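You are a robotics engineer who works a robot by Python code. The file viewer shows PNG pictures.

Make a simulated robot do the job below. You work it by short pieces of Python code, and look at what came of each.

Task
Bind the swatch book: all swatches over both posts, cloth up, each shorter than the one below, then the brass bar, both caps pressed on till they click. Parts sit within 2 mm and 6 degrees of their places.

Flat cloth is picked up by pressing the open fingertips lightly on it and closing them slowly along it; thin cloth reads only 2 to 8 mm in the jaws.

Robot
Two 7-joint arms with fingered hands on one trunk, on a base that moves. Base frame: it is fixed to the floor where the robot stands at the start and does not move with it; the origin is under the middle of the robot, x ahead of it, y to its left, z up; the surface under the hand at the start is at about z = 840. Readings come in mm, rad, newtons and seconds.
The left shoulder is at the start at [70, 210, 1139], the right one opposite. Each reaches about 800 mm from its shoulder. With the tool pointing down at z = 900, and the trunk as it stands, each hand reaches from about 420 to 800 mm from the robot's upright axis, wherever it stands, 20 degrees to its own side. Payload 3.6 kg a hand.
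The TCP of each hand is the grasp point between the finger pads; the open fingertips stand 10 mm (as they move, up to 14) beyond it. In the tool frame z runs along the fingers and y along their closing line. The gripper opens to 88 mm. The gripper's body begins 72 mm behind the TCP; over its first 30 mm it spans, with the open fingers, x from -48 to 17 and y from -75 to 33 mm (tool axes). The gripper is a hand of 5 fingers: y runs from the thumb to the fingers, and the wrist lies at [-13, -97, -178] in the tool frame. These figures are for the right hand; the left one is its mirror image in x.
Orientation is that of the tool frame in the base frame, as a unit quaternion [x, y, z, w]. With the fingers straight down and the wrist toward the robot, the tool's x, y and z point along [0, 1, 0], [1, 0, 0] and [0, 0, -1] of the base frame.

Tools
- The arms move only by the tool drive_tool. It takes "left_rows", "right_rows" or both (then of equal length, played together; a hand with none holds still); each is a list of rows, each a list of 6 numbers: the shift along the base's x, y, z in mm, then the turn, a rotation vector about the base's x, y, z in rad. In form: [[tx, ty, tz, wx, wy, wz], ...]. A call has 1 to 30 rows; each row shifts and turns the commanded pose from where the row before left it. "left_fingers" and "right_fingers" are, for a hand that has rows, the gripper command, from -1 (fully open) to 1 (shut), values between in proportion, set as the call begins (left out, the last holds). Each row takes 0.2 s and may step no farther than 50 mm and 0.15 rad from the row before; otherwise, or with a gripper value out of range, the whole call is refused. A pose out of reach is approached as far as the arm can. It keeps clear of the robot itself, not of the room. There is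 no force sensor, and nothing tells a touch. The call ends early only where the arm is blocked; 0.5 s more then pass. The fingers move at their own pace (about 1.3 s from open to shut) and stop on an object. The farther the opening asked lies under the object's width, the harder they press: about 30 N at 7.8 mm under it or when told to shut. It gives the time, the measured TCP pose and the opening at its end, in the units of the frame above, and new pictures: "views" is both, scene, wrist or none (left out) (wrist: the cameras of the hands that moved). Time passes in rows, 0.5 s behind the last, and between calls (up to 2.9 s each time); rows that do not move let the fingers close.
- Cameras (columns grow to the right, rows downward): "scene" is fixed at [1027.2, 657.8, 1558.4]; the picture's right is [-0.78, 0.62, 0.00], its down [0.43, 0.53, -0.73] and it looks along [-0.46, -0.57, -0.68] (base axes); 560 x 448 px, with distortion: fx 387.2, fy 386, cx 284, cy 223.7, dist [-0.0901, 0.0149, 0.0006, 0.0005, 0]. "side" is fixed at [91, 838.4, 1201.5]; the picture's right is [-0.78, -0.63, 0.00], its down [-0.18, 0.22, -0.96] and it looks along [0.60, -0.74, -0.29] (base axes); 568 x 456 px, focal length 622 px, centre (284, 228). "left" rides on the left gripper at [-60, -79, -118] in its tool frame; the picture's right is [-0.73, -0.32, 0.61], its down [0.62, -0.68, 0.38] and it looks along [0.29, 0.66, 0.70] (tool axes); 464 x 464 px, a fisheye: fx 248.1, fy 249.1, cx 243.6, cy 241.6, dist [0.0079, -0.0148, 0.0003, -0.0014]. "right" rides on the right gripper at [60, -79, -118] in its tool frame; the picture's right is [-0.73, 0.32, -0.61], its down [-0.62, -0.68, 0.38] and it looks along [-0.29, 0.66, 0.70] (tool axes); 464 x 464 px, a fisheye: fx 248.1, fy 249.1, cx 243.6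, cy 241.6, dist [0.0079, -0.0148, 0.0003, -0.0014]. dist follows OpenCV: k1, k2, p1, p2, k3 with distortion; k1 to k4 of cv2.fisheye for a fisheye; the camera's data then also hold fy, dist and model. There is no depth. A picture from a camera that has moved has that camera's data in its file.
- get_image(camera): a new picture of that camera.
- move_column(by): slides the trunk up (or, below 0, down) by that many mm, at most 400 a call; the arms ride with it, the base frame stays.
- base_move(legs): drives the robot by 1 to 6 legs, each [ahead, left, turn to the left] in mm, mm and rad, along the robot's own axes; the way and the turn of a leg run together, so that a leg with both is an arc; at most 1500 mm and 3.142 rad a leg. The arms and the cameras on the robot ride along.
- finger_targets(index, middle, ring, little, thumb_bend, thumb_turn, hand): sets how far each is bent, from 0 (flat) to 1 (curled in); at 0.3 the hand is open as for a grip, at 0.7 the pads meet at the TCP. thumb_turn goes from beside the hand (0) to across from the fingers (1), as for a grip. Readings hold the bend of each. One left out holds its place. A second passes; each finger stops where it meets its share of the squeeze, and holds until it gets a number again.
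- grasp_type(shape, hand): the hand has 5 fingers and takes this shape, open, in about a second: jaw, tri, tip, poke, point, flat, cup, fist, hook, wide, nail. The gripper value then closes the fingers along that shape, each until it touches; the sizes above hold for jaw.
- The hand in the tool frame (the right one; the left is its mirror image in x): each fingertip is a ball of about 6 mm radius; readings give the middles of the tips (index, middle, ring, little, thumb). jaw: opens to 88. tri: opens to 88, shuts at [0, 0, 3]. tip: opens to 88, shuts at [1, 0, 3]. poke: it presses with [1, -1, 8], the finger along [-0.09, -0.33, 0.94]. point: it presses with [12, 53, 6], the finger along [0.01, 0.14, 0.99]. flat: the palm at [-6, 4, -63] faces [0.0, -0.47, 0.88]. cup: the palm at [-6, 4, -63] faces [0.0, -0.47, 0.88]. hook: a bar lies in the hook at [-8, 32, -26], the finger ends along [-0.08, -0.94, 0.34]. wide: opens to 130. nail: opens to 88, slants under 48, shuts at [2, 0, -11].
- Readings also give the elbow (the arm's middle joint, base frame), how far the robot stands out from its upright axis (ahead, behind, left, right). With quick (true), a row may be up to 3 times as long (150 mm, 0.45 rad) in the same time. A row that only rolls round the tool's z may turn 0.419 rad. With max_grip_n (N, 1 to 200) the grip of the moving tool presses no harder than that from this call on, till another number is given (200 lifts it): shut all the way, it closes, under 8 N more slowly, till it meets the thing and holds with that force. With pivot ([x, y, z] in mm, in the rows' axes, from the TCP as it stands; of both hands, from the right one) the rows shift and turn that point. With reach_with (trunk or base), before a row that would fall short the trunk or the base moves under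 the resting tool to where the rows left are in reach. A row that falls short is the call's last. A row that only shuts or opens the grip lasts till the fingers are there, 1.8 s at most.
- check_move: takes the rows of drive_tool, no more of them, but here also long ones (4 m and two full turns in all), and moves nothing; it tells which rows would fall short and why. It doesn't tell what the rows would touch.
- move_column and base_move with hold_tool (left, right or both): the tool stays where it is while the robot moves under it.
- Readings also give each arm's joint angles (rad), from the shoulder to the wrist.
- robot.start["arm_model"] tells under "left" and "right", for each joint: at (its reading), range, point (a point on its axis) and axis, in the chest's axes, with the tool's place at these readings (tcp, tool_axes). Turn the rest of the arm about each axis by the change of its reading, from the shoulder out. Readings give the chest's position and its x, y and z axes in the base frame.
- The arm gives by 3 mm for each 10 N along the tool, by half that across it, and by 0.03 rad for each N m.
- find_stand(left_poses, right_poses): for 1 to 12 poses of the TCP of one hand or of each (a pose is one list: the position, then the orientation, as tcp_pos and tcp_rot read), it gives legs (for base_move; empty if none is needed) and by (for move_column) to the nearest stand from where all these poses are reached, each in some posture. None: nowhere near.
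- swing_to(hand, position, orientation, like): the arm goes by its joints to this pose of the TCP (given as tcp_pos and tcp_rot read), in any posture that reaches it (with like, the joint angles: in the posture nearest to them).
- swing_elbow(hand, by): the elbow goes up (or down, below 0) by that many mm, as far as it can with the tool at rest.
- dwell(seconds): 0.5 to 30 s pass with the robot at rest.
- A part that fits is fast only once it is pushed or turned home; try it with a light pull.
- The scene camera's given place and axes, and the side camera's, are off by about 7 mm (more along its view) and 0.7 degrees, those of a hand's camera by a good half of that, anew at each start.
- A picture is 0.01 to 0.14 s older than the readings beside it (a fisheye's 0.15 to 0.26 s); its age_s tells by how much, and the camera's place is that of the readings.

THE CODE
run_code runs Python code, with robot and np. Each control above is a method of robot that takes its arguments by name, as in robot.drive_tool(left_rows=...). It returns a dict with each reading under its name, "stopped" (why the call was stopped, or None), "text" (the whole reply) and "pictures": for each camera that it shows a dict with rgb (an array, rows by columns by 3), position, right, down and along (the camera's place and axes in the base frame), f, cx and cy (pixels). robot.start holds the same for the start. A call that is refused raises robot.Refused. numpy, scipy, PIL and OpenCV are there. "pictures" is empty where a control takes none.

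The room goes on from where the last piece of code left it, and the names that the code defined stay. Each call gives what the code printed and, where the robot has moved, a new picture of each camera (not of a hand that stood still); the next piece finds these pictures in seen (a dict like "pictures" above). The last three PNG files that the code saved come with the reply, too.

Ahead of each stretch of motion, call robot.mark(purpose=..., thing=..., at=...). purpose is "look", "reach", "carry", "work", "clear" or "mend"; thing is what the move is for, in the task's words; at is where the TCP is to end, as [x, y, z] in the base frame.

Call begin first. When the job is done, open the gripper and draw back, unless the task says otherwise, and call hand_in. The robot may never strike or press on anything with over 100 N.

Request:
begin()

```text
The code runs in /workdir/runs/start0.
t: 0.0
left_tcp_pos: [517.5, 236.1, 1083.3]
left_tcp_rot: [0.706, 0.708, 0.0, -0.001]
left_gripper_width: 87.7
left_shape: jaw
left_bend: [0.3, 0.3, 0.3, 0.3, 0.3, 0.97]
left_fingertips: [[-4.9, 48.7, 2.8], [9.0, 50.0, 2.7], [23.3, 50.0, -0.7], [35.5, 48.3, -15.8], [0.2, -50.4, 1.3]]
left_joint angles: [1.864, 1.072, -1.517, 2.009, 1.307, -1.412, 0.955]
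left_elbow: [233.0, 466.4, 1191.1]
right_tcp_pos: [528.8, -224.0, 1046.9]
right_tcp_rot: [0.707, 0.707, -0.001, -0.001]
right_gripper_width: 87.4
right_shape: jaw
right_bend: [0.3, 0.3, 0.3, 0.3, 0.3, 0.97]
right_fingertips: [[4.8, 48.6, 2.2], [-8.6, 50.4, 3.8], [-23.4, 50.1, 0.4], [-36.0, 48.1, -15.9], [0.1, -50.2, 0.9]]
right_joint angles: [1.667, 1.035, -1.401, 2.009, -1.953, 1.412, -2.161]
right_elbow: [249.3, -461.1, 1161.4]
trunk travel left (down, up): [-675.0, 265.0]
robot x, y, heading: [-1.0, -2.0, 0.005]
stands out: [593.0, 267.0, 532.0, 528.0]
chest position: [3.1, 0.4, 1139.7]
chest axes: [[1.0, 0.0, -0.0027], [0.0, 1.0, 0.0], [0.0027, 0.0, 1.0]]
at 0 s; pictures: scene, right, left, side
```

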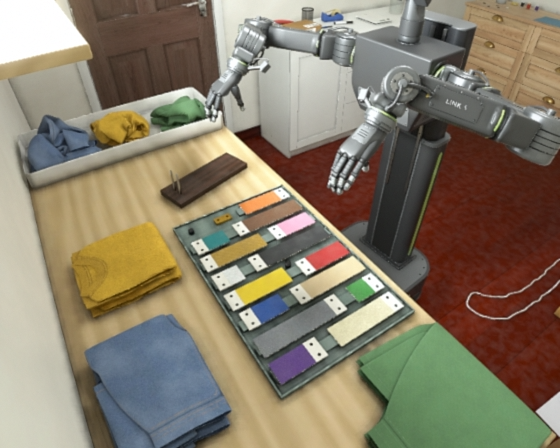

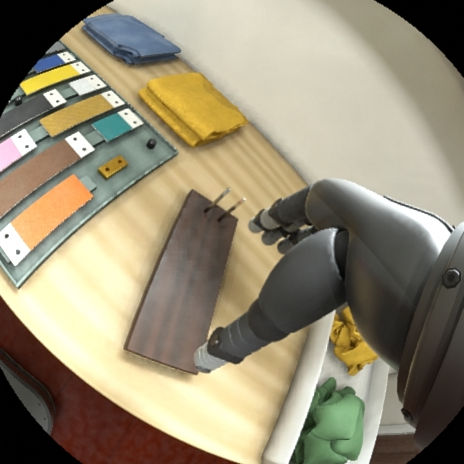

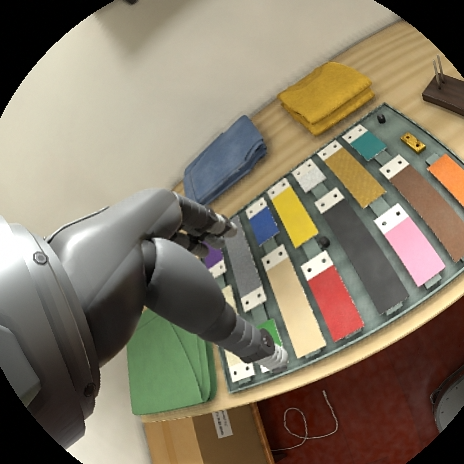

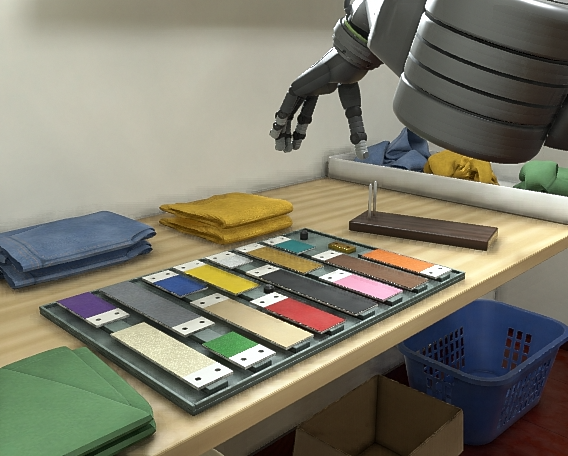

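```python
import numpy as np, cv2, json, os
from PIL import Image
print(robot.start.keys())
P0 = robot.start['pictures']
for k,v in P0.items():
    print(k, {kk:(vv if kk!='rgb' else vv.shape) for kk,vv in v.items()})
print(json.dumps(robot.start['arm_model'],indent=0)[:3000])
def save(name, rgb, s=1, box=None):
    im = Image.fromarray(np.asarray(rgb).astype(np.uint8))
    if box is not None: im = im.crop(box)
    if s!=1: im = im.resize((int(im.width*s), int(im.height*s)), Image.BICUBIC)
    im.save(name)
save('a.png', P0['scene']['rgb'], 4, (150,140,430,410))
save('b.png', P0['side']['rgb'], 2.5, (20,170,520,430))
save('c.png', P0['left']['rgb'], 4, (190,50,464,400))
print(os.getcwd())
```

```text
dict_keys(['stopped', 'text', 't', 'left_tcp_pos', 'left_tcp_rot', 'left_gripper_width', 'left_shape', 'left_bend', 'left_fingertips', 'left_joint angles', 'left_elbow', 'right_tcp_pos', 'right_tcp_rot', 'right_gripper_width', 'right_shape', 'right_bend', 'right_fingertips', 'right_joint angles', 'right_elbow', 'trunk travel left (down, up)', 'robot x, y, heading', 'stands out', 'chest position', 'chest axes', 'pictures', 'arm_model'])
scene {'position': array([1027.2,  657.8, 1558.4]), 'right': array([-0.7823,  0.623 ,  0.    ]), 'down': array([ 0.4252,  0.5339, -0.7309]), 'along': array([-0.4553, -0.5717, -0.6825]), 'f': 387.2, 'cx': 284.0, 'cy': 223.7, 'fy': 386.0, 'dist': array([-0.0901,  0.0149,  0.0006,  0.0005,  0.    ]), 'model': 'radial', 'age_s': 0.113, 'rgb': (448, 560, 3)}
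right {'position': array([ 449.6, -163.2, 1164. ]), 'right': array([ 0.3247, -0.7262,  0.606 ]), 'down': array([-0.6816, -0.6239, -0.3824]), 'along': array([ 0.6558, -0.2888, -0.6975]), 'f': 248.1, 'cx': 243.6, 'cy': 241.6, 'fy': 249.1, 'dist': array([ 0.0079, -0.0148,  0.0003, -0.0014]), 'model': 'fisheye', 'age_s': 0.231, 'rgb': (464, 464, 3)}
left {'position': array([ 438.3,  176.2, 1199.1]), 'right': array([-0.3231, -0.7259, -0.6071]), 'down': array([-0.6818,  0.6235, -0.3825]), 'along': array([ 0.6563,  0.2904, -0.6965]), 'f': 248.1, 'cx': 243.6, 'cy': 241.6, 'fy': 249.1, 'dist': array([ 0.0079, -0.0148,  0.0003, -0.0014]), 'model': 'fisheye', 'age_s': 0.191, 'rgb': (464, 464, 3)}
side {'position': array([  91. ,  838.4, 1201.5]), 'right': array([-0.7778, -0.6286,  0.    ]), 'down': array([-0.1817,  0.2249, -0.9573]), 'along': array([ 0.6017, -0.7445, -0.2892]), 'f': 622.1, 'cx': 284.0, 'cy': 228.0, 'age_s': 0.107, 'rgb': (456, 568, 3)}
{
"left": {
"at": [
1.86436,
1.07233,
-1.51599,
2.0094,
1.30708,
-1.41249,
0.9547
],
"range": [
[
-1.15192,
2.96706
],
[
-0.40143,
2.56563
],
[
-2.56563,
2.56563
],
[
0.03491,
2.51327
],
[
-2.86234,
2.86234
],
[
-1.41372,
1.41372
],
[
-3.00197,
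3.00197
]
],
"point": [
[
67.0,
142.3,
0.3
],
[
67.0,
210.2,
0.3
],
[
109.0,
291.1,
13.2
],
[
231.2,
465.8,
52.1
],
[
304.7,
408.0,
80.1
],
[
413.8,
248.5,
123.6
],
[
447.1,
248.5,
79.9
]
],
"axis": [
[
0.0,
-1.0,
0.0
],
[
-0.2919,
0.0,
0.9564
],
[
-0.4573,
-0.8783,
-0.1396
],
[
0.3374,
-0.0261,
-0.941
],
[
-0.5507,
0.8053,
-0.2198
],
[
-0.6491,
-0.5787,
-0.4938
],
[
-0.6051,
-0.0007,
0.7962
]
],
"slides": [
false,
false,
false,
false,
false,
false,
false
],
"tcp": [
511.4,
236.0,
-53.8
],
"tool_axes": [
[
-0.0012,
1.0,
-0.0001
],
[
1.0,
0.0012,
0.0041
],
[
0.0041,
-0.0001,
-1.0
]
]
},
"right": {
"at": [
1.66714,
1.03515,
-1.40063,
2.00887,
-1.9539,
1.41215,
-2.16107
],
"range": [
[
-1.15192,
2.96706
],
[
-0.40143,
2.56563
],
[
-2.56563,
2.56563
],
[
0.03491,
2.51327
],
[
-2.86234,
2.86234
],
[
-1.41372,
1.41372
],
[
-3.00197,
3.00197
]
],
"point": [
[
67.0,
-142.4,
0.3
],
[
67.0,
-210.3,
0.3
],
[
113.7,
-289.5,
5.0
],
[
246.8,
-459.5,
23.1
],
[
320.1,
-399.5,
46.9
],
[
425.7,
-237.1,
87.9
],
[
459.0,
-237.1,
44.1
]
],
"axis": [
[
0.0,
-1.0,
0.0
],
[
0.0989,
0.0,
-0.9951
],
[
0.5079,
-0.8599,
0.0504
],
[
-0.2423,
-0.0865,
0.9663
],
[
0.5332,
0.8203,
0.2071
],
[
-0.6612,
0.5568,
-0.5028
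],
[
0.6053,
0.0,
-0.796
]
],
"slides": [
false,
false,
false,
false,
false,
false,
false
],
"tcp": [
523.3,
-224.5,
-89.5
],
"tool_axes": [
[
0.0001,
1.0,
0.0001
],
[
1.0,
-0.0001,
0.0044
],
[
0.0044,
0.0001,
-1.0
]
]
}
}
/workdir/runs/start0
at 0 s; pictures: a.png, b.png, c.png
```

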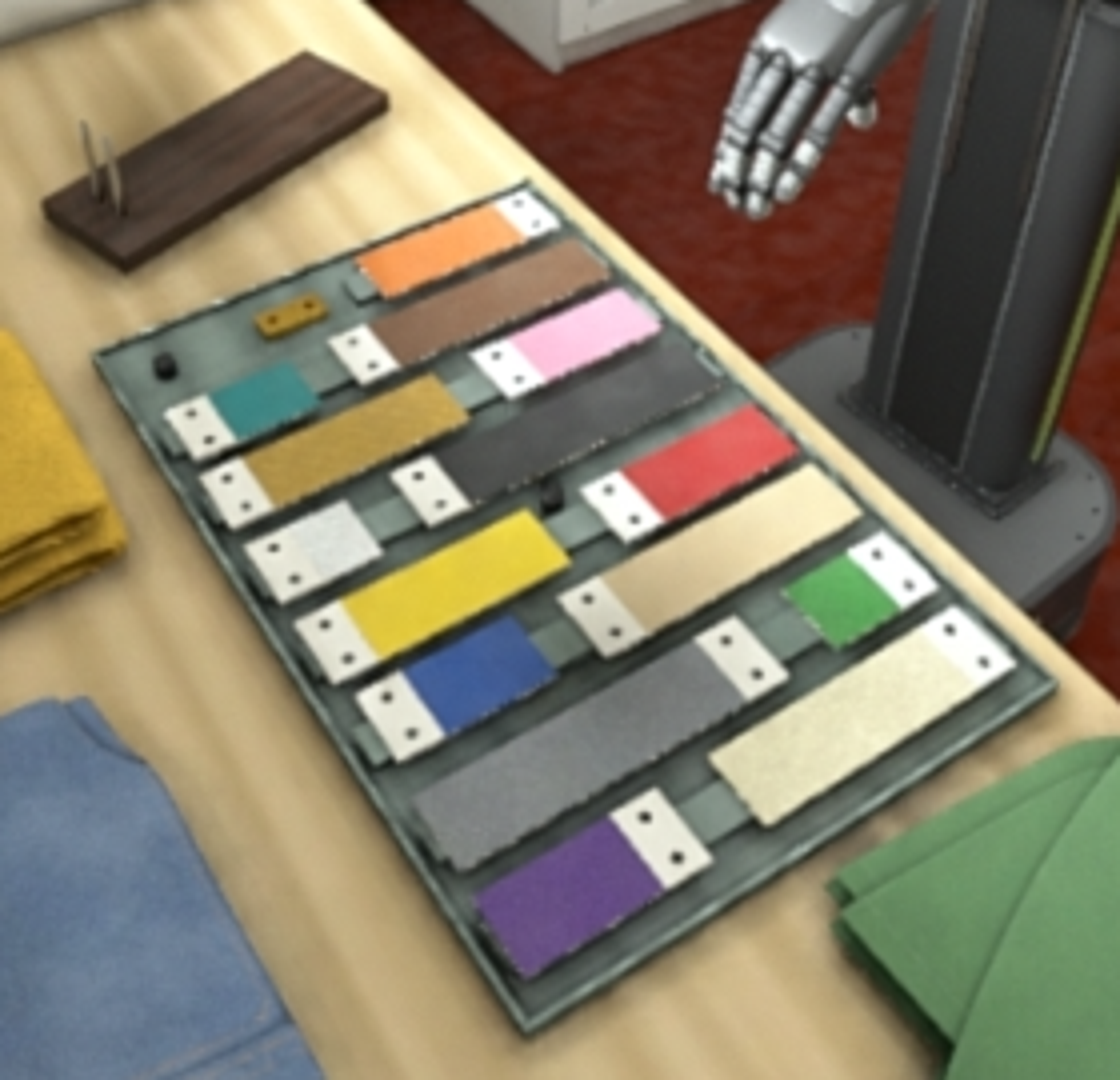

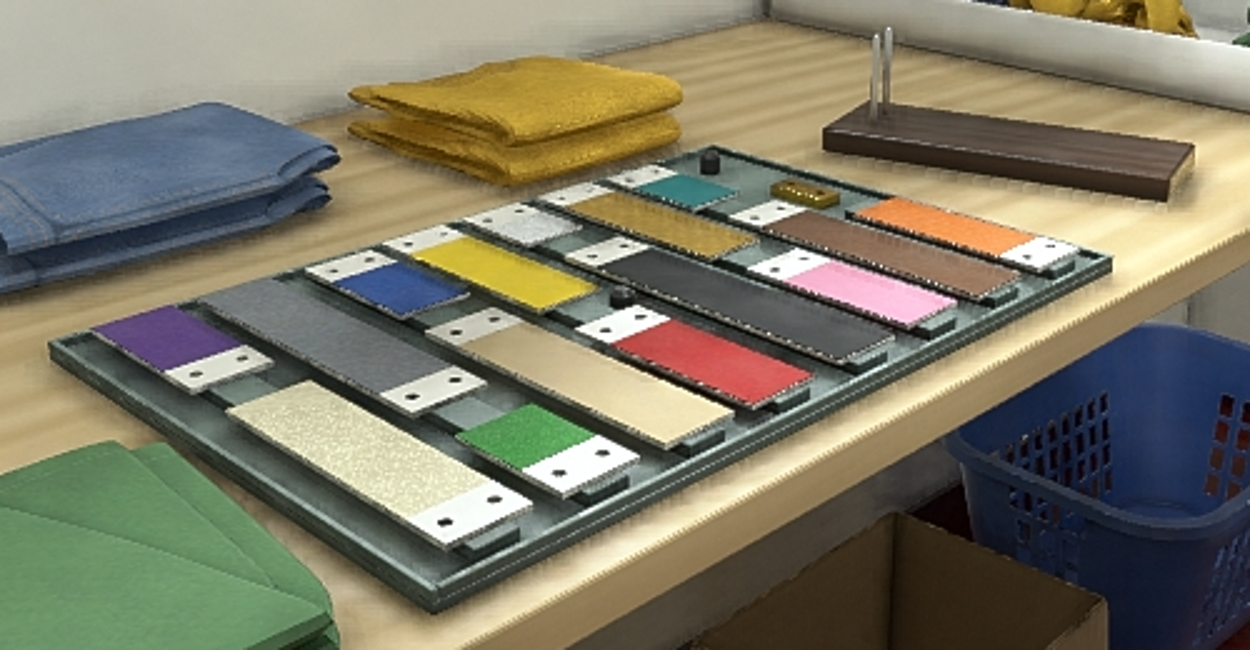

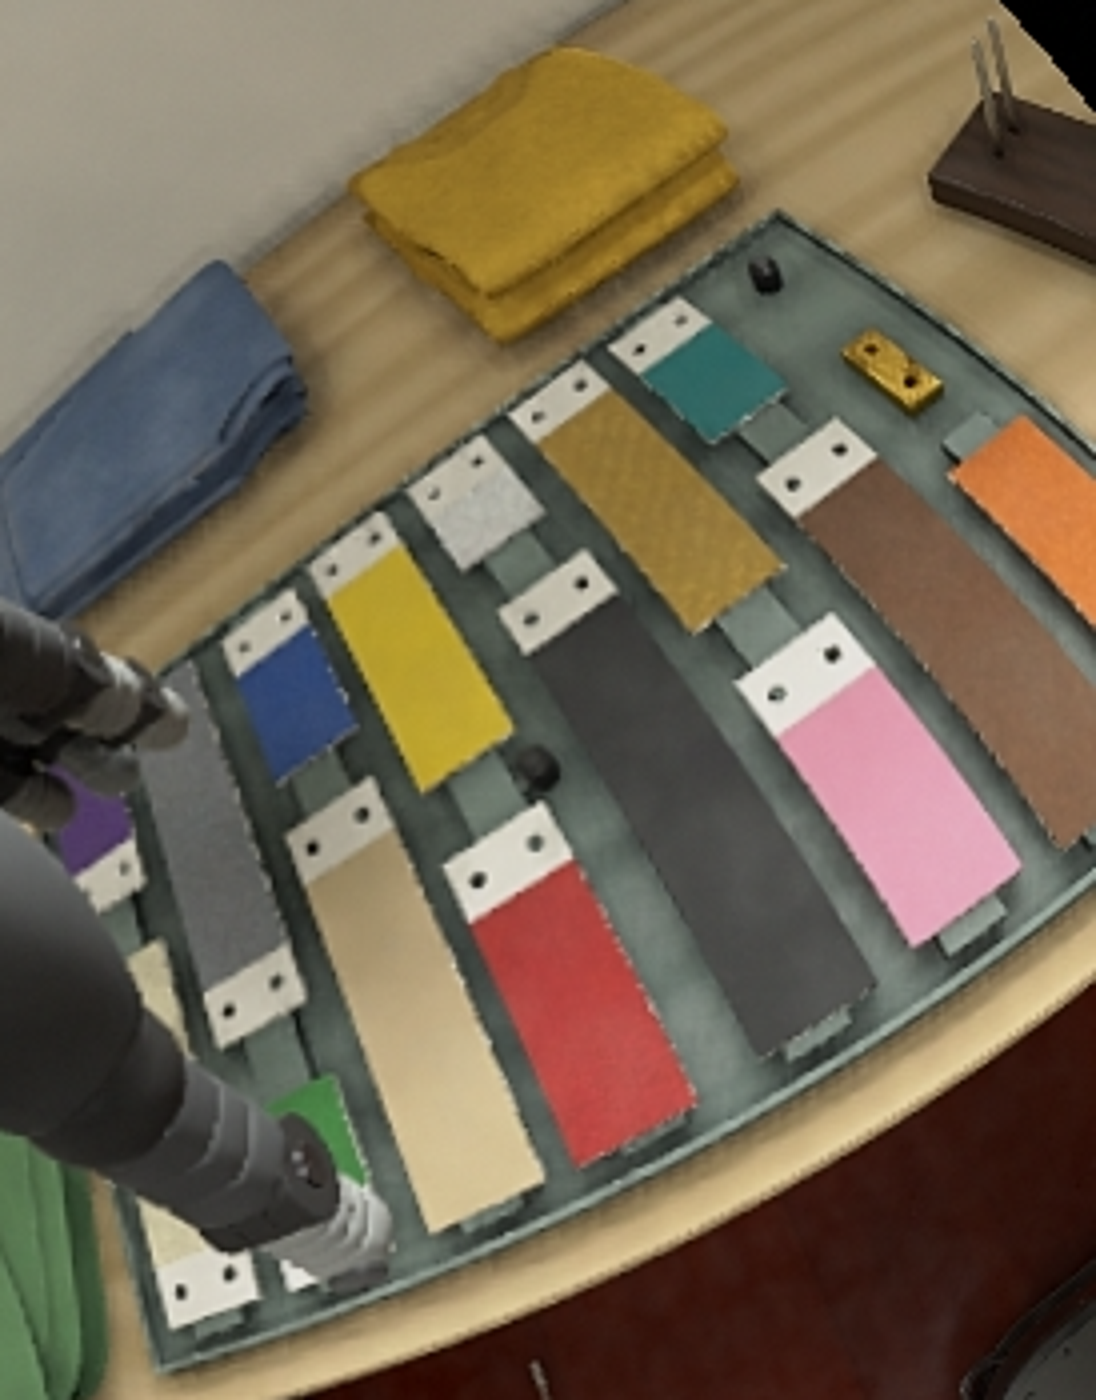

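```python
from scipy.spatial.transform import Rotation as Rot
from scipy.optimize import least_squares
class Cam:
    def __init__(s, d):
        s.pos=np.array(d['position'],float)
        R=np.array([d['right'],d['down'],d['along']],float)
        U,_,Vt=np.linalg.svd(R); s.R=U@Vt
        s.fx=d['f']; s.fy=d.get('fy',d['f']); s.cx=d['cx']; s.cy=d['cy']
        s.dist=np.array(d.get('dist',np.zeros(5)),float); s.model=d.get('model','radial')
        s.rgb=d.get('rgb')
    def copy(s):
        import copy; return copy.copy(s)
    def proj(s,P):
        P=np.asarray(P,float); one=P.ndim==1; P=np.atleast_2d(P)
        C=(P-s.pos)@s.R.T
        if s.model=='fisheye':
            r=np.hypot(C[:,0],C[:,1]); th=np.arctan2(r,C[:,2]); k=s.dist
            td=th*(1+k[0]*th**2+k[1]*th**4+k[2]*th**6+k[3]*th**8)
            x=C[:,0]/np.maximum(r,1e-9)*td; y=C[:,1]/np.maximum(r,1e-9)*td
        else:
            a=C[:,0]/C[:,2]; b=C[:,1]/C[:,2]; r2=a*a+b*b; k1,k2,p1,p2,k3=s.dist
            m=1+k1*r2+k2*r2**2+k3*r2**3
            x=a*m+2*p1*a*b+p2*(r2+2*a*a); y=b*m+p1*(r2+2*b*b)+2*p2*a*b
        o=np.stack([s.fx*x+s.cx,s.fy*y+s.cy],1)
        return o[0] if one else o
    def ray(s,uv):
        uv=np.asarray(uv,float); one=uv.ndim==1; uv=np.atleast_2d(uv)
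        x=(uv[:,0]-s.cx)/s.fx; y=(uv[:,1]-s.cy)/s.fy
        if s.model=='fisheye':
            td=np.hypot(x,y); th=td.copy(); k=s.dist
            for _ in range(20):
                th=td/(1+k[0]*th**2+k[1]*th**4+k[2]*th**6+k[3]*th**8)
            sc=np.sin(th)/np.maximum(td,1e-9)
            C=np.stack([x*sc,y*sc,np.cos(th)],1)
        else:
            a=x.copy(); b=y.copy(); k1,k2,p1,p2,k3=s.dist
            for _ in range(20):
                r2=a*a+b*b; m=1+k1*r2+k2*r2**2+k3*r2**3
                a=(x-2*p1*a*b-p2*(r2+2*a*a))/m; b=(y-p1*(r2+2*b*b)-2*p2*a*b)/m
            C=np.stack([a,b,np.ones_like(a)],1); C/=np.linalg.norm(C,axis=1,keepdims=True)
        o=C@s.R
        return o[0] if one else o
    def atz(s,uv,z):
        d=s.ray(uv)
        t=(z-s.pos[2])/d[...,2]
        return s.pos+d*np.asarray(t)[...,None]
def tri(obs):
    A=np.zeros((3,3)); b=np.zeros(3)
    for c,uv in obs:
        d=c.ray(uv); M=np.eye(3)-np.outer(d,d); A+=M; b+=M@c.pos
    return np.linalg.solve(A,b)
def ortho(c,z,x0,x1,y0,y1,s=2,rgb=None):
    # top view: up = +x, left = +y
    xs=x1-(np.arange(int((x1-x0)*s))+.5)/s; ys=y1-(np.arange(int((y1-y0)*s))+.5)/s
    X,Y=np.meshgrid(xs,ys,indexing='ij')
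    uv=c.proj(np.stack([X.ravel(),Y.ravel(),np.full(X.size,z)],1)).reshape(*X.shape,2).astype(np.float32)
    return cv2.remap(np.asarray(c.rgb if rgb is None else rgb),uv[...,0],uv[...,1],cv2.INTER_CUBIC)
C0={k:Cam(v) for k,v in P0.items()}
ims=[robot.get_image(camera='side') for _ in range(2)]
print(ims[0].keys())
a=ims[0]['pictures']['side']['rgb'].astype(float); b=ims[1]['pictures']['side']['rgb'].astype(float)
print(np.abs(a-b).mean(), np.abs(a-P0['side']['rgb']).mean(), ims[0].get('t'), ims[1].get('t'))
save('a.png', P0['side']['rgb'], 8, (280,170,420,270))
save('b.png', P0['right']['rgb'], 6, (80,120,260,260))
save('c.png', ortho(C0['left'],852,380,760,-330,420,1.8))
```

```text
dict_keys(['stopped', 'text', 'taken', 'pictures'])
0.8122426076929413 0.8107059756198006 None None
at 0 s; pictures: a.png, b.png, c.png
```

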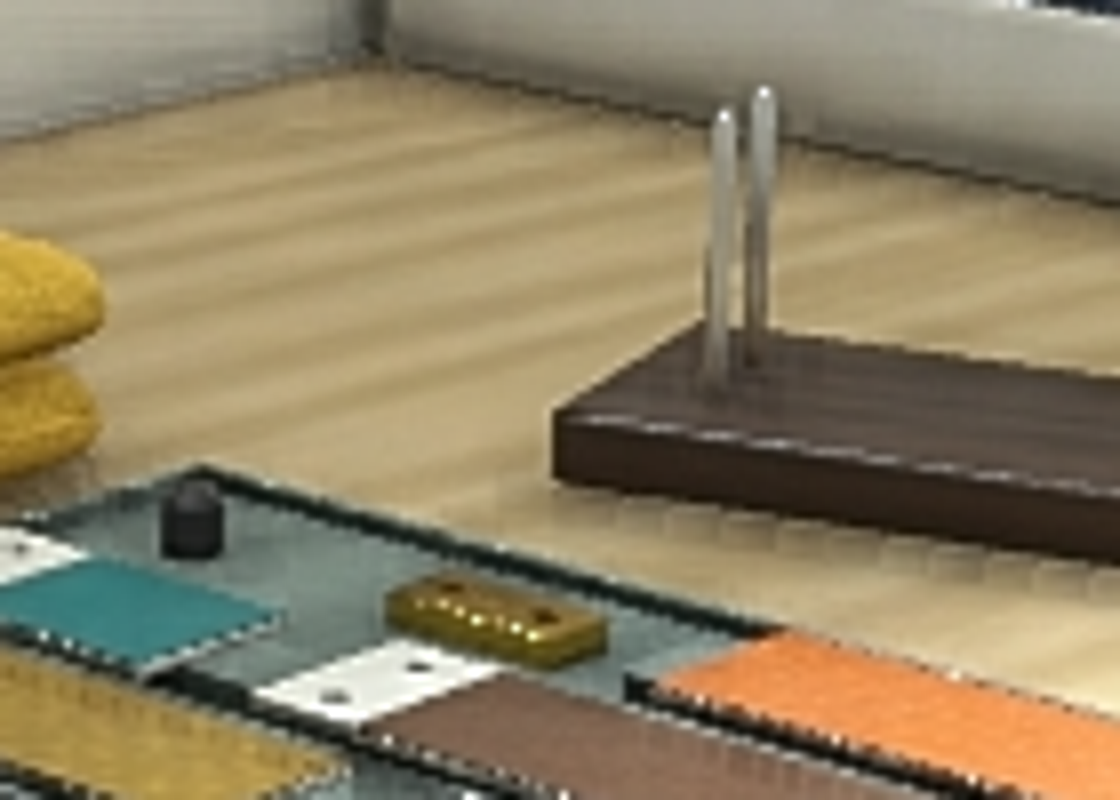

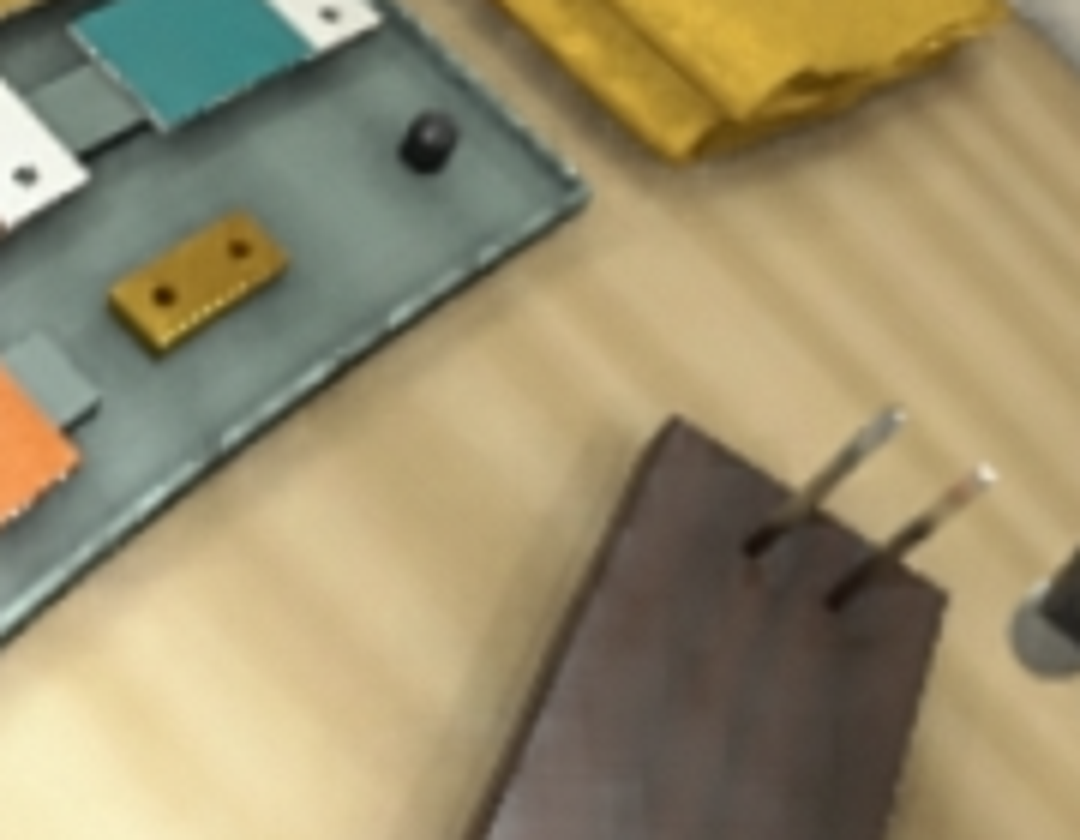

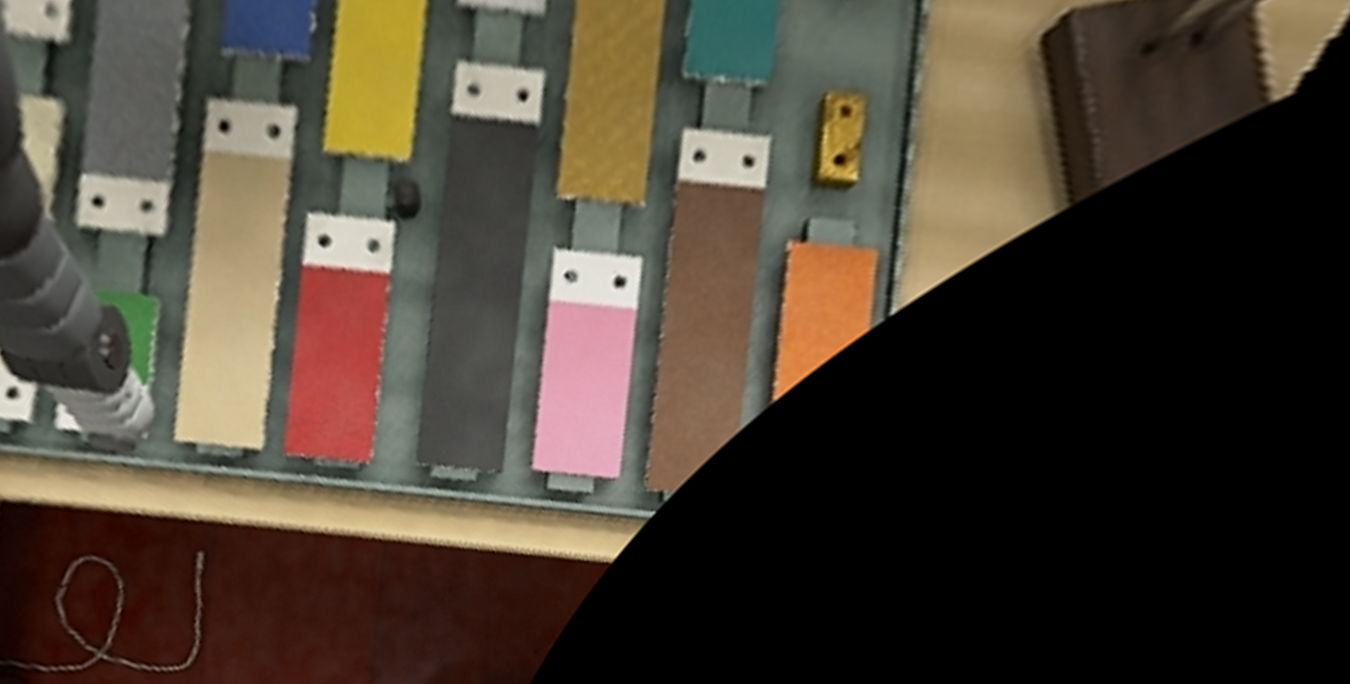

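```python
def avg(cam,n=6):
    ps=[robot.get_image(camera=cam)['pictures'][cam] for _ in range(n)]
    d=dict(ps[0]); d['rgb']=np.mean([p['rgb'].astype(float) for p in ps],0).round().astype(np.uint8)
    return d
A0={k:avg(k) for k in ['scene','side','left','right']}
for k in A0: print(k, A0[k]['position'], P0[k]['position'], A0[k]['along'], P0[k]['along'])
C0={k:Cam(v) for k,v in A0.items()}
def grid(im,x0,x1,y0,y1,s,step=50):
    im=im.copy()
    for x in range(int(np.ceil(x0/step))*step,int(x1),step):
        r=int((x1-x)*s); cv2.line(im,(0,r),(12,r),(255,0,0),1); cv2.putText(im,str(x),(14,r+4),0,0.4,(255,0,0),1)
    for y in range(int(np.ceil(y0/step))*step,int(y1),step):
        c=int((y1-y)*s); cv2.line(im,(c,0),(c,12),(255,0,0),1); cv2.putText(im,str(y),(c-10,24),0,0.4,(255,0,0),1)
    return im
bx=(460,880,-330,480)
for n,k in zip('abc',['scene','left','right']):
    save(n+'.png', grid(ortho(C0[k],852,*bx,1.7),*bx,1.7))
```

```text
scene [1027.2  657.8 1558.4] [1027.2  657.8 1558.4] [-0.4553 -0.5717 -0.6825] [-0.4553 -0.5717 -0.6825]
side [  91.   838.4 1201.5] [  91.   838.4 1201.5] [ 0.6017 -0.7445 -0.2892] [ 0.6017 -0.7445 -0.2892]
left [ 438.3  176.2 1199.1] [ 438.3  176.2 1199.1] [ 0.6563  0.2904 -0.6965] [ 0.6563  0.2904 -0.6965]
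right [ 449.6 -163.2 1164. ] [ 449.6 -163.2 1164. ] [ 0.6558 -0.2888 -0.6975] [ 0.6558 -0.2888 -0.6975]
at 0 s; pictures: a.png, b.png, c.png
```

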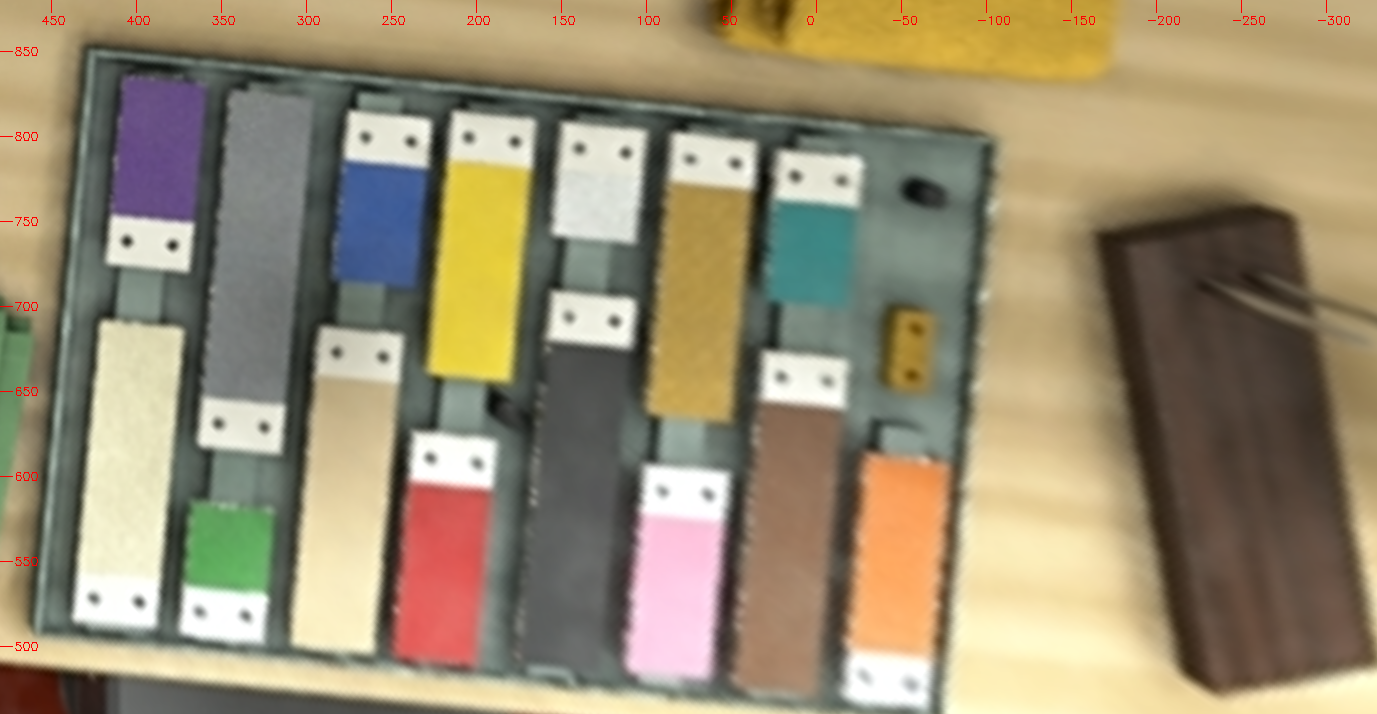

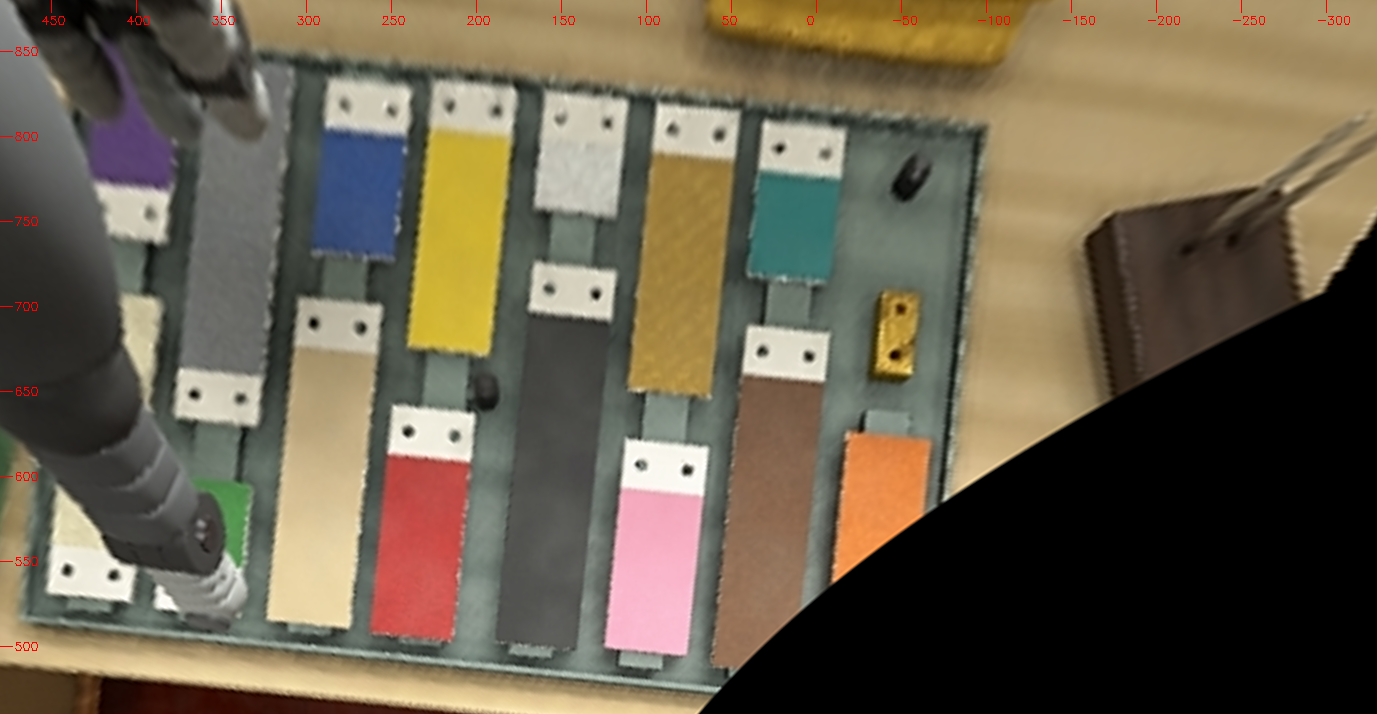

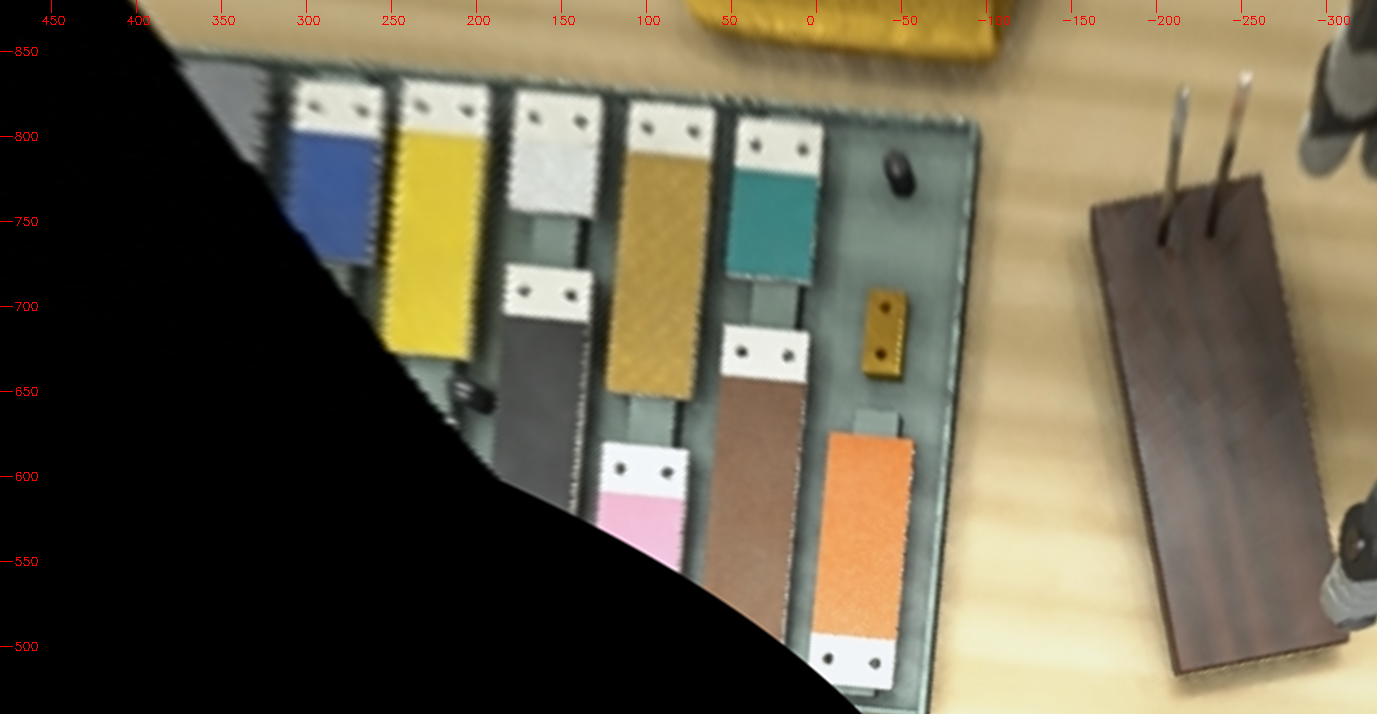

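```python
import time
H={'left':dict(blue=[(345,104),(391,110)],yellow=[(450,105),(496,110)],white=[(561,118),(607,123)],mustard=[(673,129),(719,133)],teal=[(779,148),(825,153)],brown=[(763,351),(809,356)],pink=[(641,464),(687,470)],black=[(549,288),(596,293)],red=[(408,431),(455,436)],tan=[(314,323),(361,328)],grey=[(194,394),(241,399)],cream=[(67,570),(114,575)],purple=[None,(151,213)],bar=[(900,309),(895,355)]),
'scene':dict(purple=[(127,241),(172,245)],grey=[(219,423),(265,427)],cream=[(94,598),(139,602)],green=[(200,611),(245,615)],blue=[(366,137),(411,141)],tan=[(337,352),(383,356)],yellow=[(469,137),(515,141)],red=[(431,458),(477,463)],white=[(580,148),(626,152)],black=[(569,317),(615,321)],mustard=[(690,159),(736,163)],pink=[(662,491),(708,495)],teal=[(796,176),(842,180)],brown=[(781,376),(827,381)],orange=[(865,677),(911,683)],bar=[(916,329),(912,374)]),
'right':dict(blue=[(315,106),(362,110)],yellow=[(422,106),(468,110)],white=[(535,117),(581,121)],mustard=[(647,127),(694,131)],teal=[(755,145),(803,149)],black=[(524,290),(571,295)],pink=[(620,468),(667,472)],brown=[(741,351),(788,356)],orange=[(828,658),(875,663)],bar=[(885,307),(881,354)])}
def patch(c,P,ex,ey,r=8,s=5,rgb=None):
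    n=int(2*r*s); a=(np.arange(n)+.5)/s-r
    A,B=np.meshgrid(a,a,indexing='ij')
    W=P+A[...,None]*ex+B[...,None]*ey
    uv=c.proj(W.reshape(-1,3)).reshape(n,n,2).astype(np.float32)
    im=cv2.remap(np.asarray(c.rgb if rgb is None else rgb).astype(np.float32),uv[...,0],uv[...,1],cv2.INTER_LINEAR)
    return im,A,B
def refine_hole(c,P,ex=np.array([1.,0,0]),ey=np.array([0,1.,0]),r=6.5):
    P=np.array(P,float)
    for _ in range(4):
        im,A,B=patch(c,P,ex,ey,r+1); g=im.mean(2); R=np.hypot(A,B)
        bg=np.percentile(g[(R<r+1)&(R>r-1.5)],60); lo=g[R<r].min()
        w=np.clip((bg-g)/(bg-lo+1e-6)-0.2,0,0.5)*(R<r)
        P=P+(w*A).sum()/w.sum()*ex+(w*B).sum()/w.sum()*ey
    return P,bg-lo
OBS=[]
for k in H:
    for n,hs in H[k].items():
        for i,h in enumerate(hs):
            if h is None: continue
            P=np.array([880-(h[1]+.5)/1.7,480-(h[0]+.5)/1.7,852])
            Q,ct=refine_hole(C0[k],P,r=5.5 if n=='bar' else 6.5)
            OBS.append((k,n,i,C0[k].proj(Q)))
sd=dict(cream=[(446,522),(493,499)],green=[(560,473),(602,452)],grey=[(412,397),(455,380)],purple=[(195,374),(241,358)],tan=[(456,332),(494,319)],red=[(609,329),(641,316)],orange=[(1036,253),(1059,247)])
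for n,hs in sd.items():
    for i,h in enumerate(hs):
        uv=np.array([20+(h[0]+.5)/2.5-.5,170+(h[1]+.5)/2.5-.5]); Q,ct=refine_hole(C0['side'],C0['side'].atz(uv,852),r=8)
        OBS.append(('side',n,i,C0['side'].proj(Q)))
names=['black','grey','brown','tan','cream','mustard','yellow','orange','red','pink','purple','blue','teal','green','white','bar']
cams=['scene','side','left','right']
def pert(c,e):
    c=c.copy(); c.pos=c.pos+e[:3]@c.R; c.R=Rot.from_rotvec(e[3:]).as_matrix()@c.R; return c
def holes(p,n):
    j=names.index(n); x,y,a=p[27+3*j:30+3*j]; z=p[25] if n!='bar' else p[26]
    l=np.array([-np.sin(a),np.cos(a),0])*p[24]/2
    return [np.array([x,y,z])+l,np.array([x,y,z])-l]
p0=np.zeros(27+3*16); p0[24]=27; p0[25]=852; p0[26]=852
for j,n in enumerate(names):
    h=np.mean(H['scene'][n],0); p0[27+3*j:30+3*j]=[880-h[1]/1.7+10,480-h[0]/1.7+10,-0.09 if n!='bar' else -1.66]
def res(p):
    cc={k:pert(C0[k],p[6*i:6*i+6]) for i,k in enumerate(cams)}
    r=[(cc[k].proj(holes(p,n)[i])-uv)/0.15 for k,n,i,uv in OBS]
    for i,k in enumerate(cams):
        f=1 if i<2 else 0.55
        r.append(p[6*i:6*i+3]/(np.array([4,4,6])*f)); r.append(p[6*i+3:6*i+6]/(0.008*f))
    return np.concatenate(r)
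s=least_squares(res,p0,loss='soft_l1'); p=s.x; r=res(p)
cov=np.linalg.inv(s.jac.T@s.jac); sg=np.sqrt(np.diag(cov))
np.set_printoptions(precision=3,suppress=True,linewidth=160)
print('rms px',np.sqrt(np.mean(r[:2*len(OBS)]**2))*.15)
for i,k in enumerate(cams): print(k,p[6*i:6*i+3],np.degrees(p[6*i+3:6*i+6]))
print('spacing,z,zbar',p[24:27],sg[24:27])
for j,n in enumerate(names): print(n,p[27+3*j:29+3*j],np.degrees(p[29+3*j]).round(1),sg[27+3*j:30+3*j])
C1={k:pert(C0[k],p[6*i:6*i+6]) for i,k in enumerate(cams)}; pBA=p.copy()
```

```text
rms px 0.07320156851369501
scene [-0.431  2.139 -5.399] [ 0.19  -0.15  -0.093]
side [ 0.227 -4.3    6.743] [-0.08   0.226  0.112]
left [ 0.003  0.608 -2.499] [ 0.324 -0.037  0.149]
right [-0.714  0.416  1.606] [ 0.377  0.051 -0.151]
spacing,z,zbar [ 26.902 860.2   857.978] [0.17  2.775 2.793]
black [699.241 144.813] -6.0 [2.334 1.768 0.012]
grey [637.919 348.659] -5.3 [2.078 2.334 0.01 ]
brown [664.231  21.847] -5.8 [2.31  1.689 0.011]
tan [678.898 279.743] -5.8 [2.208 2.104 0.011]
cream [536.378 421.649] -5.7 [1.911 2.585 0.009]
mustard [790.936  74.262] -5.6 [2.748 1.81  0.012]
yellow [803.825 202.407] -5.8 [2.72  2.023 0.013]
orange [489.681 -25.96 ] -6.4 [2.008 1.7   0.009]
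red [617.317 225.488] -5.6 [2.042 1.87  0.011]
pink [598.458  91.394] -5.6 [2.068 1.631 0.01 ]
purple [743.872 401.355] -5.5 [2.431 2.659 0.013]
blue [803.937 262.556] -6.1 [2.693 2.198 0.013]
teal [780.675  12.826] -5.7 [2.759 1.807 0.012]
green [527.998 359.582] -5.6 [1.881 2.315 0.011]
white [797.159 138.428] -5.5 [2.729 1.882 0.014]
bar [678.649 -44.402] -95.5 [2.431 1.791 0.012]
at 0 s; pictures: none, as the robot has not moved
```

```python
SW={n:dict(h=np.array([*pBA[27+3*j:29+3*j],pBA[25]]),a=pBA[29+3*j]) for j,n in enumerate(names)}
def strip(c,h,a,u0=-235,u1=30,w=42,s=4,rgb=None):
    ex=np.array([np.cos(a),np.sin(a),0]); ey=np.array([-np.sin(a),np.cos(a),0])
    us=u1-(np.arange(int((u1-u0)*s))+.5)/s; vs=w-(np.arange(int(2*w*s))+.5)/s
    U,V=np.meshgrid(us,vs,indexing='ij'); W=h+U[...,None]*ex+V[...,None]*ey
    uv=c.proj(W.reshape(-1,3)).reshape(*U.shape,2).astype(np.float32)
    return cv2.remap(np.asarray(c.rgb if rgb is None else rgb),uv[...,0],uv[...,1],cv2.INTER_CUBIC),us,vs
FL={'grey','cream','orange','purple','green'}
a0=np.radians(-5.7)
for n in names[:15]: SW[n]['a']=a0+(np.pi if n in FL else 0)
for fn,k in zip('ab',['scene','left']):
    ims=[strip(C1[k],SW[n]['h'],SW[n]['a'],s=3,w=32)[0] for n in names[:15]]
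    im=np.concatenate(ims,1).copy()
    for u in range(-230,30,10):
        r=int((30-u)*3); cv2.line(im,(0,r),(im.shape[1],r),(255,0,0),1) if u%50==0 else None
    save(fn+'.png',im,0.6)
# lengths by colour edge
for n in names[:15]:
    out=[]
    for k in ['scene','left','right','side']:
        im,us,vs=strip(C1[k],SW[n]['h'],SW[n]['a'],s=4)
        pr=im[:,(np.abs(vs)>16)&(np.abs(vs)<21)].astype(float).mean(1)
        g=np.linalg.norm(np.gradient(cv2.GaussianBlur(pr,(1,9),0),axis=0),axis=1)
        j=names.index(n); L=226-11.1*j; m=np.abs(us+L-14)<6
        m2=np.abs(us-14)<5; m3=np.abs(us+15)<5
        out.append((float(us[m][g[m].argmax()]),float(us[m3][g[m3].argmax()]),float(us[m2][g[m2].argmax()])))
    print(n,np.round(out,1).tolist())
im=np.concatenate([cv2.resize(C1['scene'].rgb[160:215,155:200],None,fx=12,fy=12,interpolation=cv2.INTER_CUBIC),cv2.resize(C1['left'].rgb[50:105,418:463],None,fx=12,fy=12,interpolation=cv2.INTER_CUBIC)],1)
save('c.png',im)
```

```text
black [[-212.9, -14.6, 14.4], [-217.6, -13.9, 14.6], [-206.1, -14.1, 14.6], [-215.9, -14.4, 14.4]]
grey [[-205.6, -14.1, 14.6], [-199.4, -13.9, 14.9], [-197.9, -18.9, 18.9], [-195.1, -14.1, 14.1]]
brown [[-190.6, -14.6, 14.1], [-194.6, -13.9, 14.1], [-183.9, -14.1, 14.4], [-186.4, -14.4, 14.1]]
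tan [[-172.9, -13.9, 14.1], [-172.9, -13.6, 14.6], [-172.9, -11.4, 18.9], [-176.4, -14.1, 14.4]]
cream [[-161.6, -14.1, 14.9], [-161.6, -13.9, 14.4], [-166.1, -10.1, 18.9], [-161.6, -13.9, 14.1]]
mustard [[-150.6, -13.9, 14.4], [-151.6, -13.1, 14.4], [-150.9, -13.6, 14.6], [-154.1, -14.4, 13.9]]
yellow [[-139.6, -14.1, 14.6], [-140.9, -13.4, 14.6], [-139.6, -14.4, 14.1], [-144.1, -14.1, 13.9]]
orange [[-129.4, -15.4, 14.4], [-128.4, -10.1, 18.9], [-128.4, -14.1, 14.4], [-128.6, -14.4, 15.1]]
red [[-122.6, -14.4, 14.4], [-128.1, -13.9, 14.1], [-117.4, -10.1, 17.1], [-118.4, -14.4, 14.4]]
pink [[-107.1, -14.1, 14.4], [-106.6, -13.6, 14.4], [-106.1, -13.9, 14.4], [-106.4, -14.9, 14.1]]
purple [[-105.4, -14.1, 14.6], [-95.9, -14.4, 16.4], [-105.4, -16.1, 18.9], [-95.1, -14.4, 14.1]]
blue [[-84.1, -14.1, 14.4], [-86.9, -13.6, 15.1], [-86.6, -14.1, 14.6], [-89.4, -14.4, 14.4]]
teal [[-73.6, -14.6, 14.9], [-75.1, -13.1, 15.1], [-75.6, -13.6, 14.9], [-73.4, -14.4, 14.1]]
green [[-65.1, -14.6, 14.6], [-62.4, -16.1, 14.4], [-61.9, -10.1, 18.9], [-62.9, -14.1, 14.4]]
white [[-51.9, -12.6, 14.6], [-52.9, -11.1, 14.9], [-52.6, -11.6, 14.6], [-56.4, -11.6, 14.6]]
at 0 s; pictures: a.png, b.png, c.png
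```

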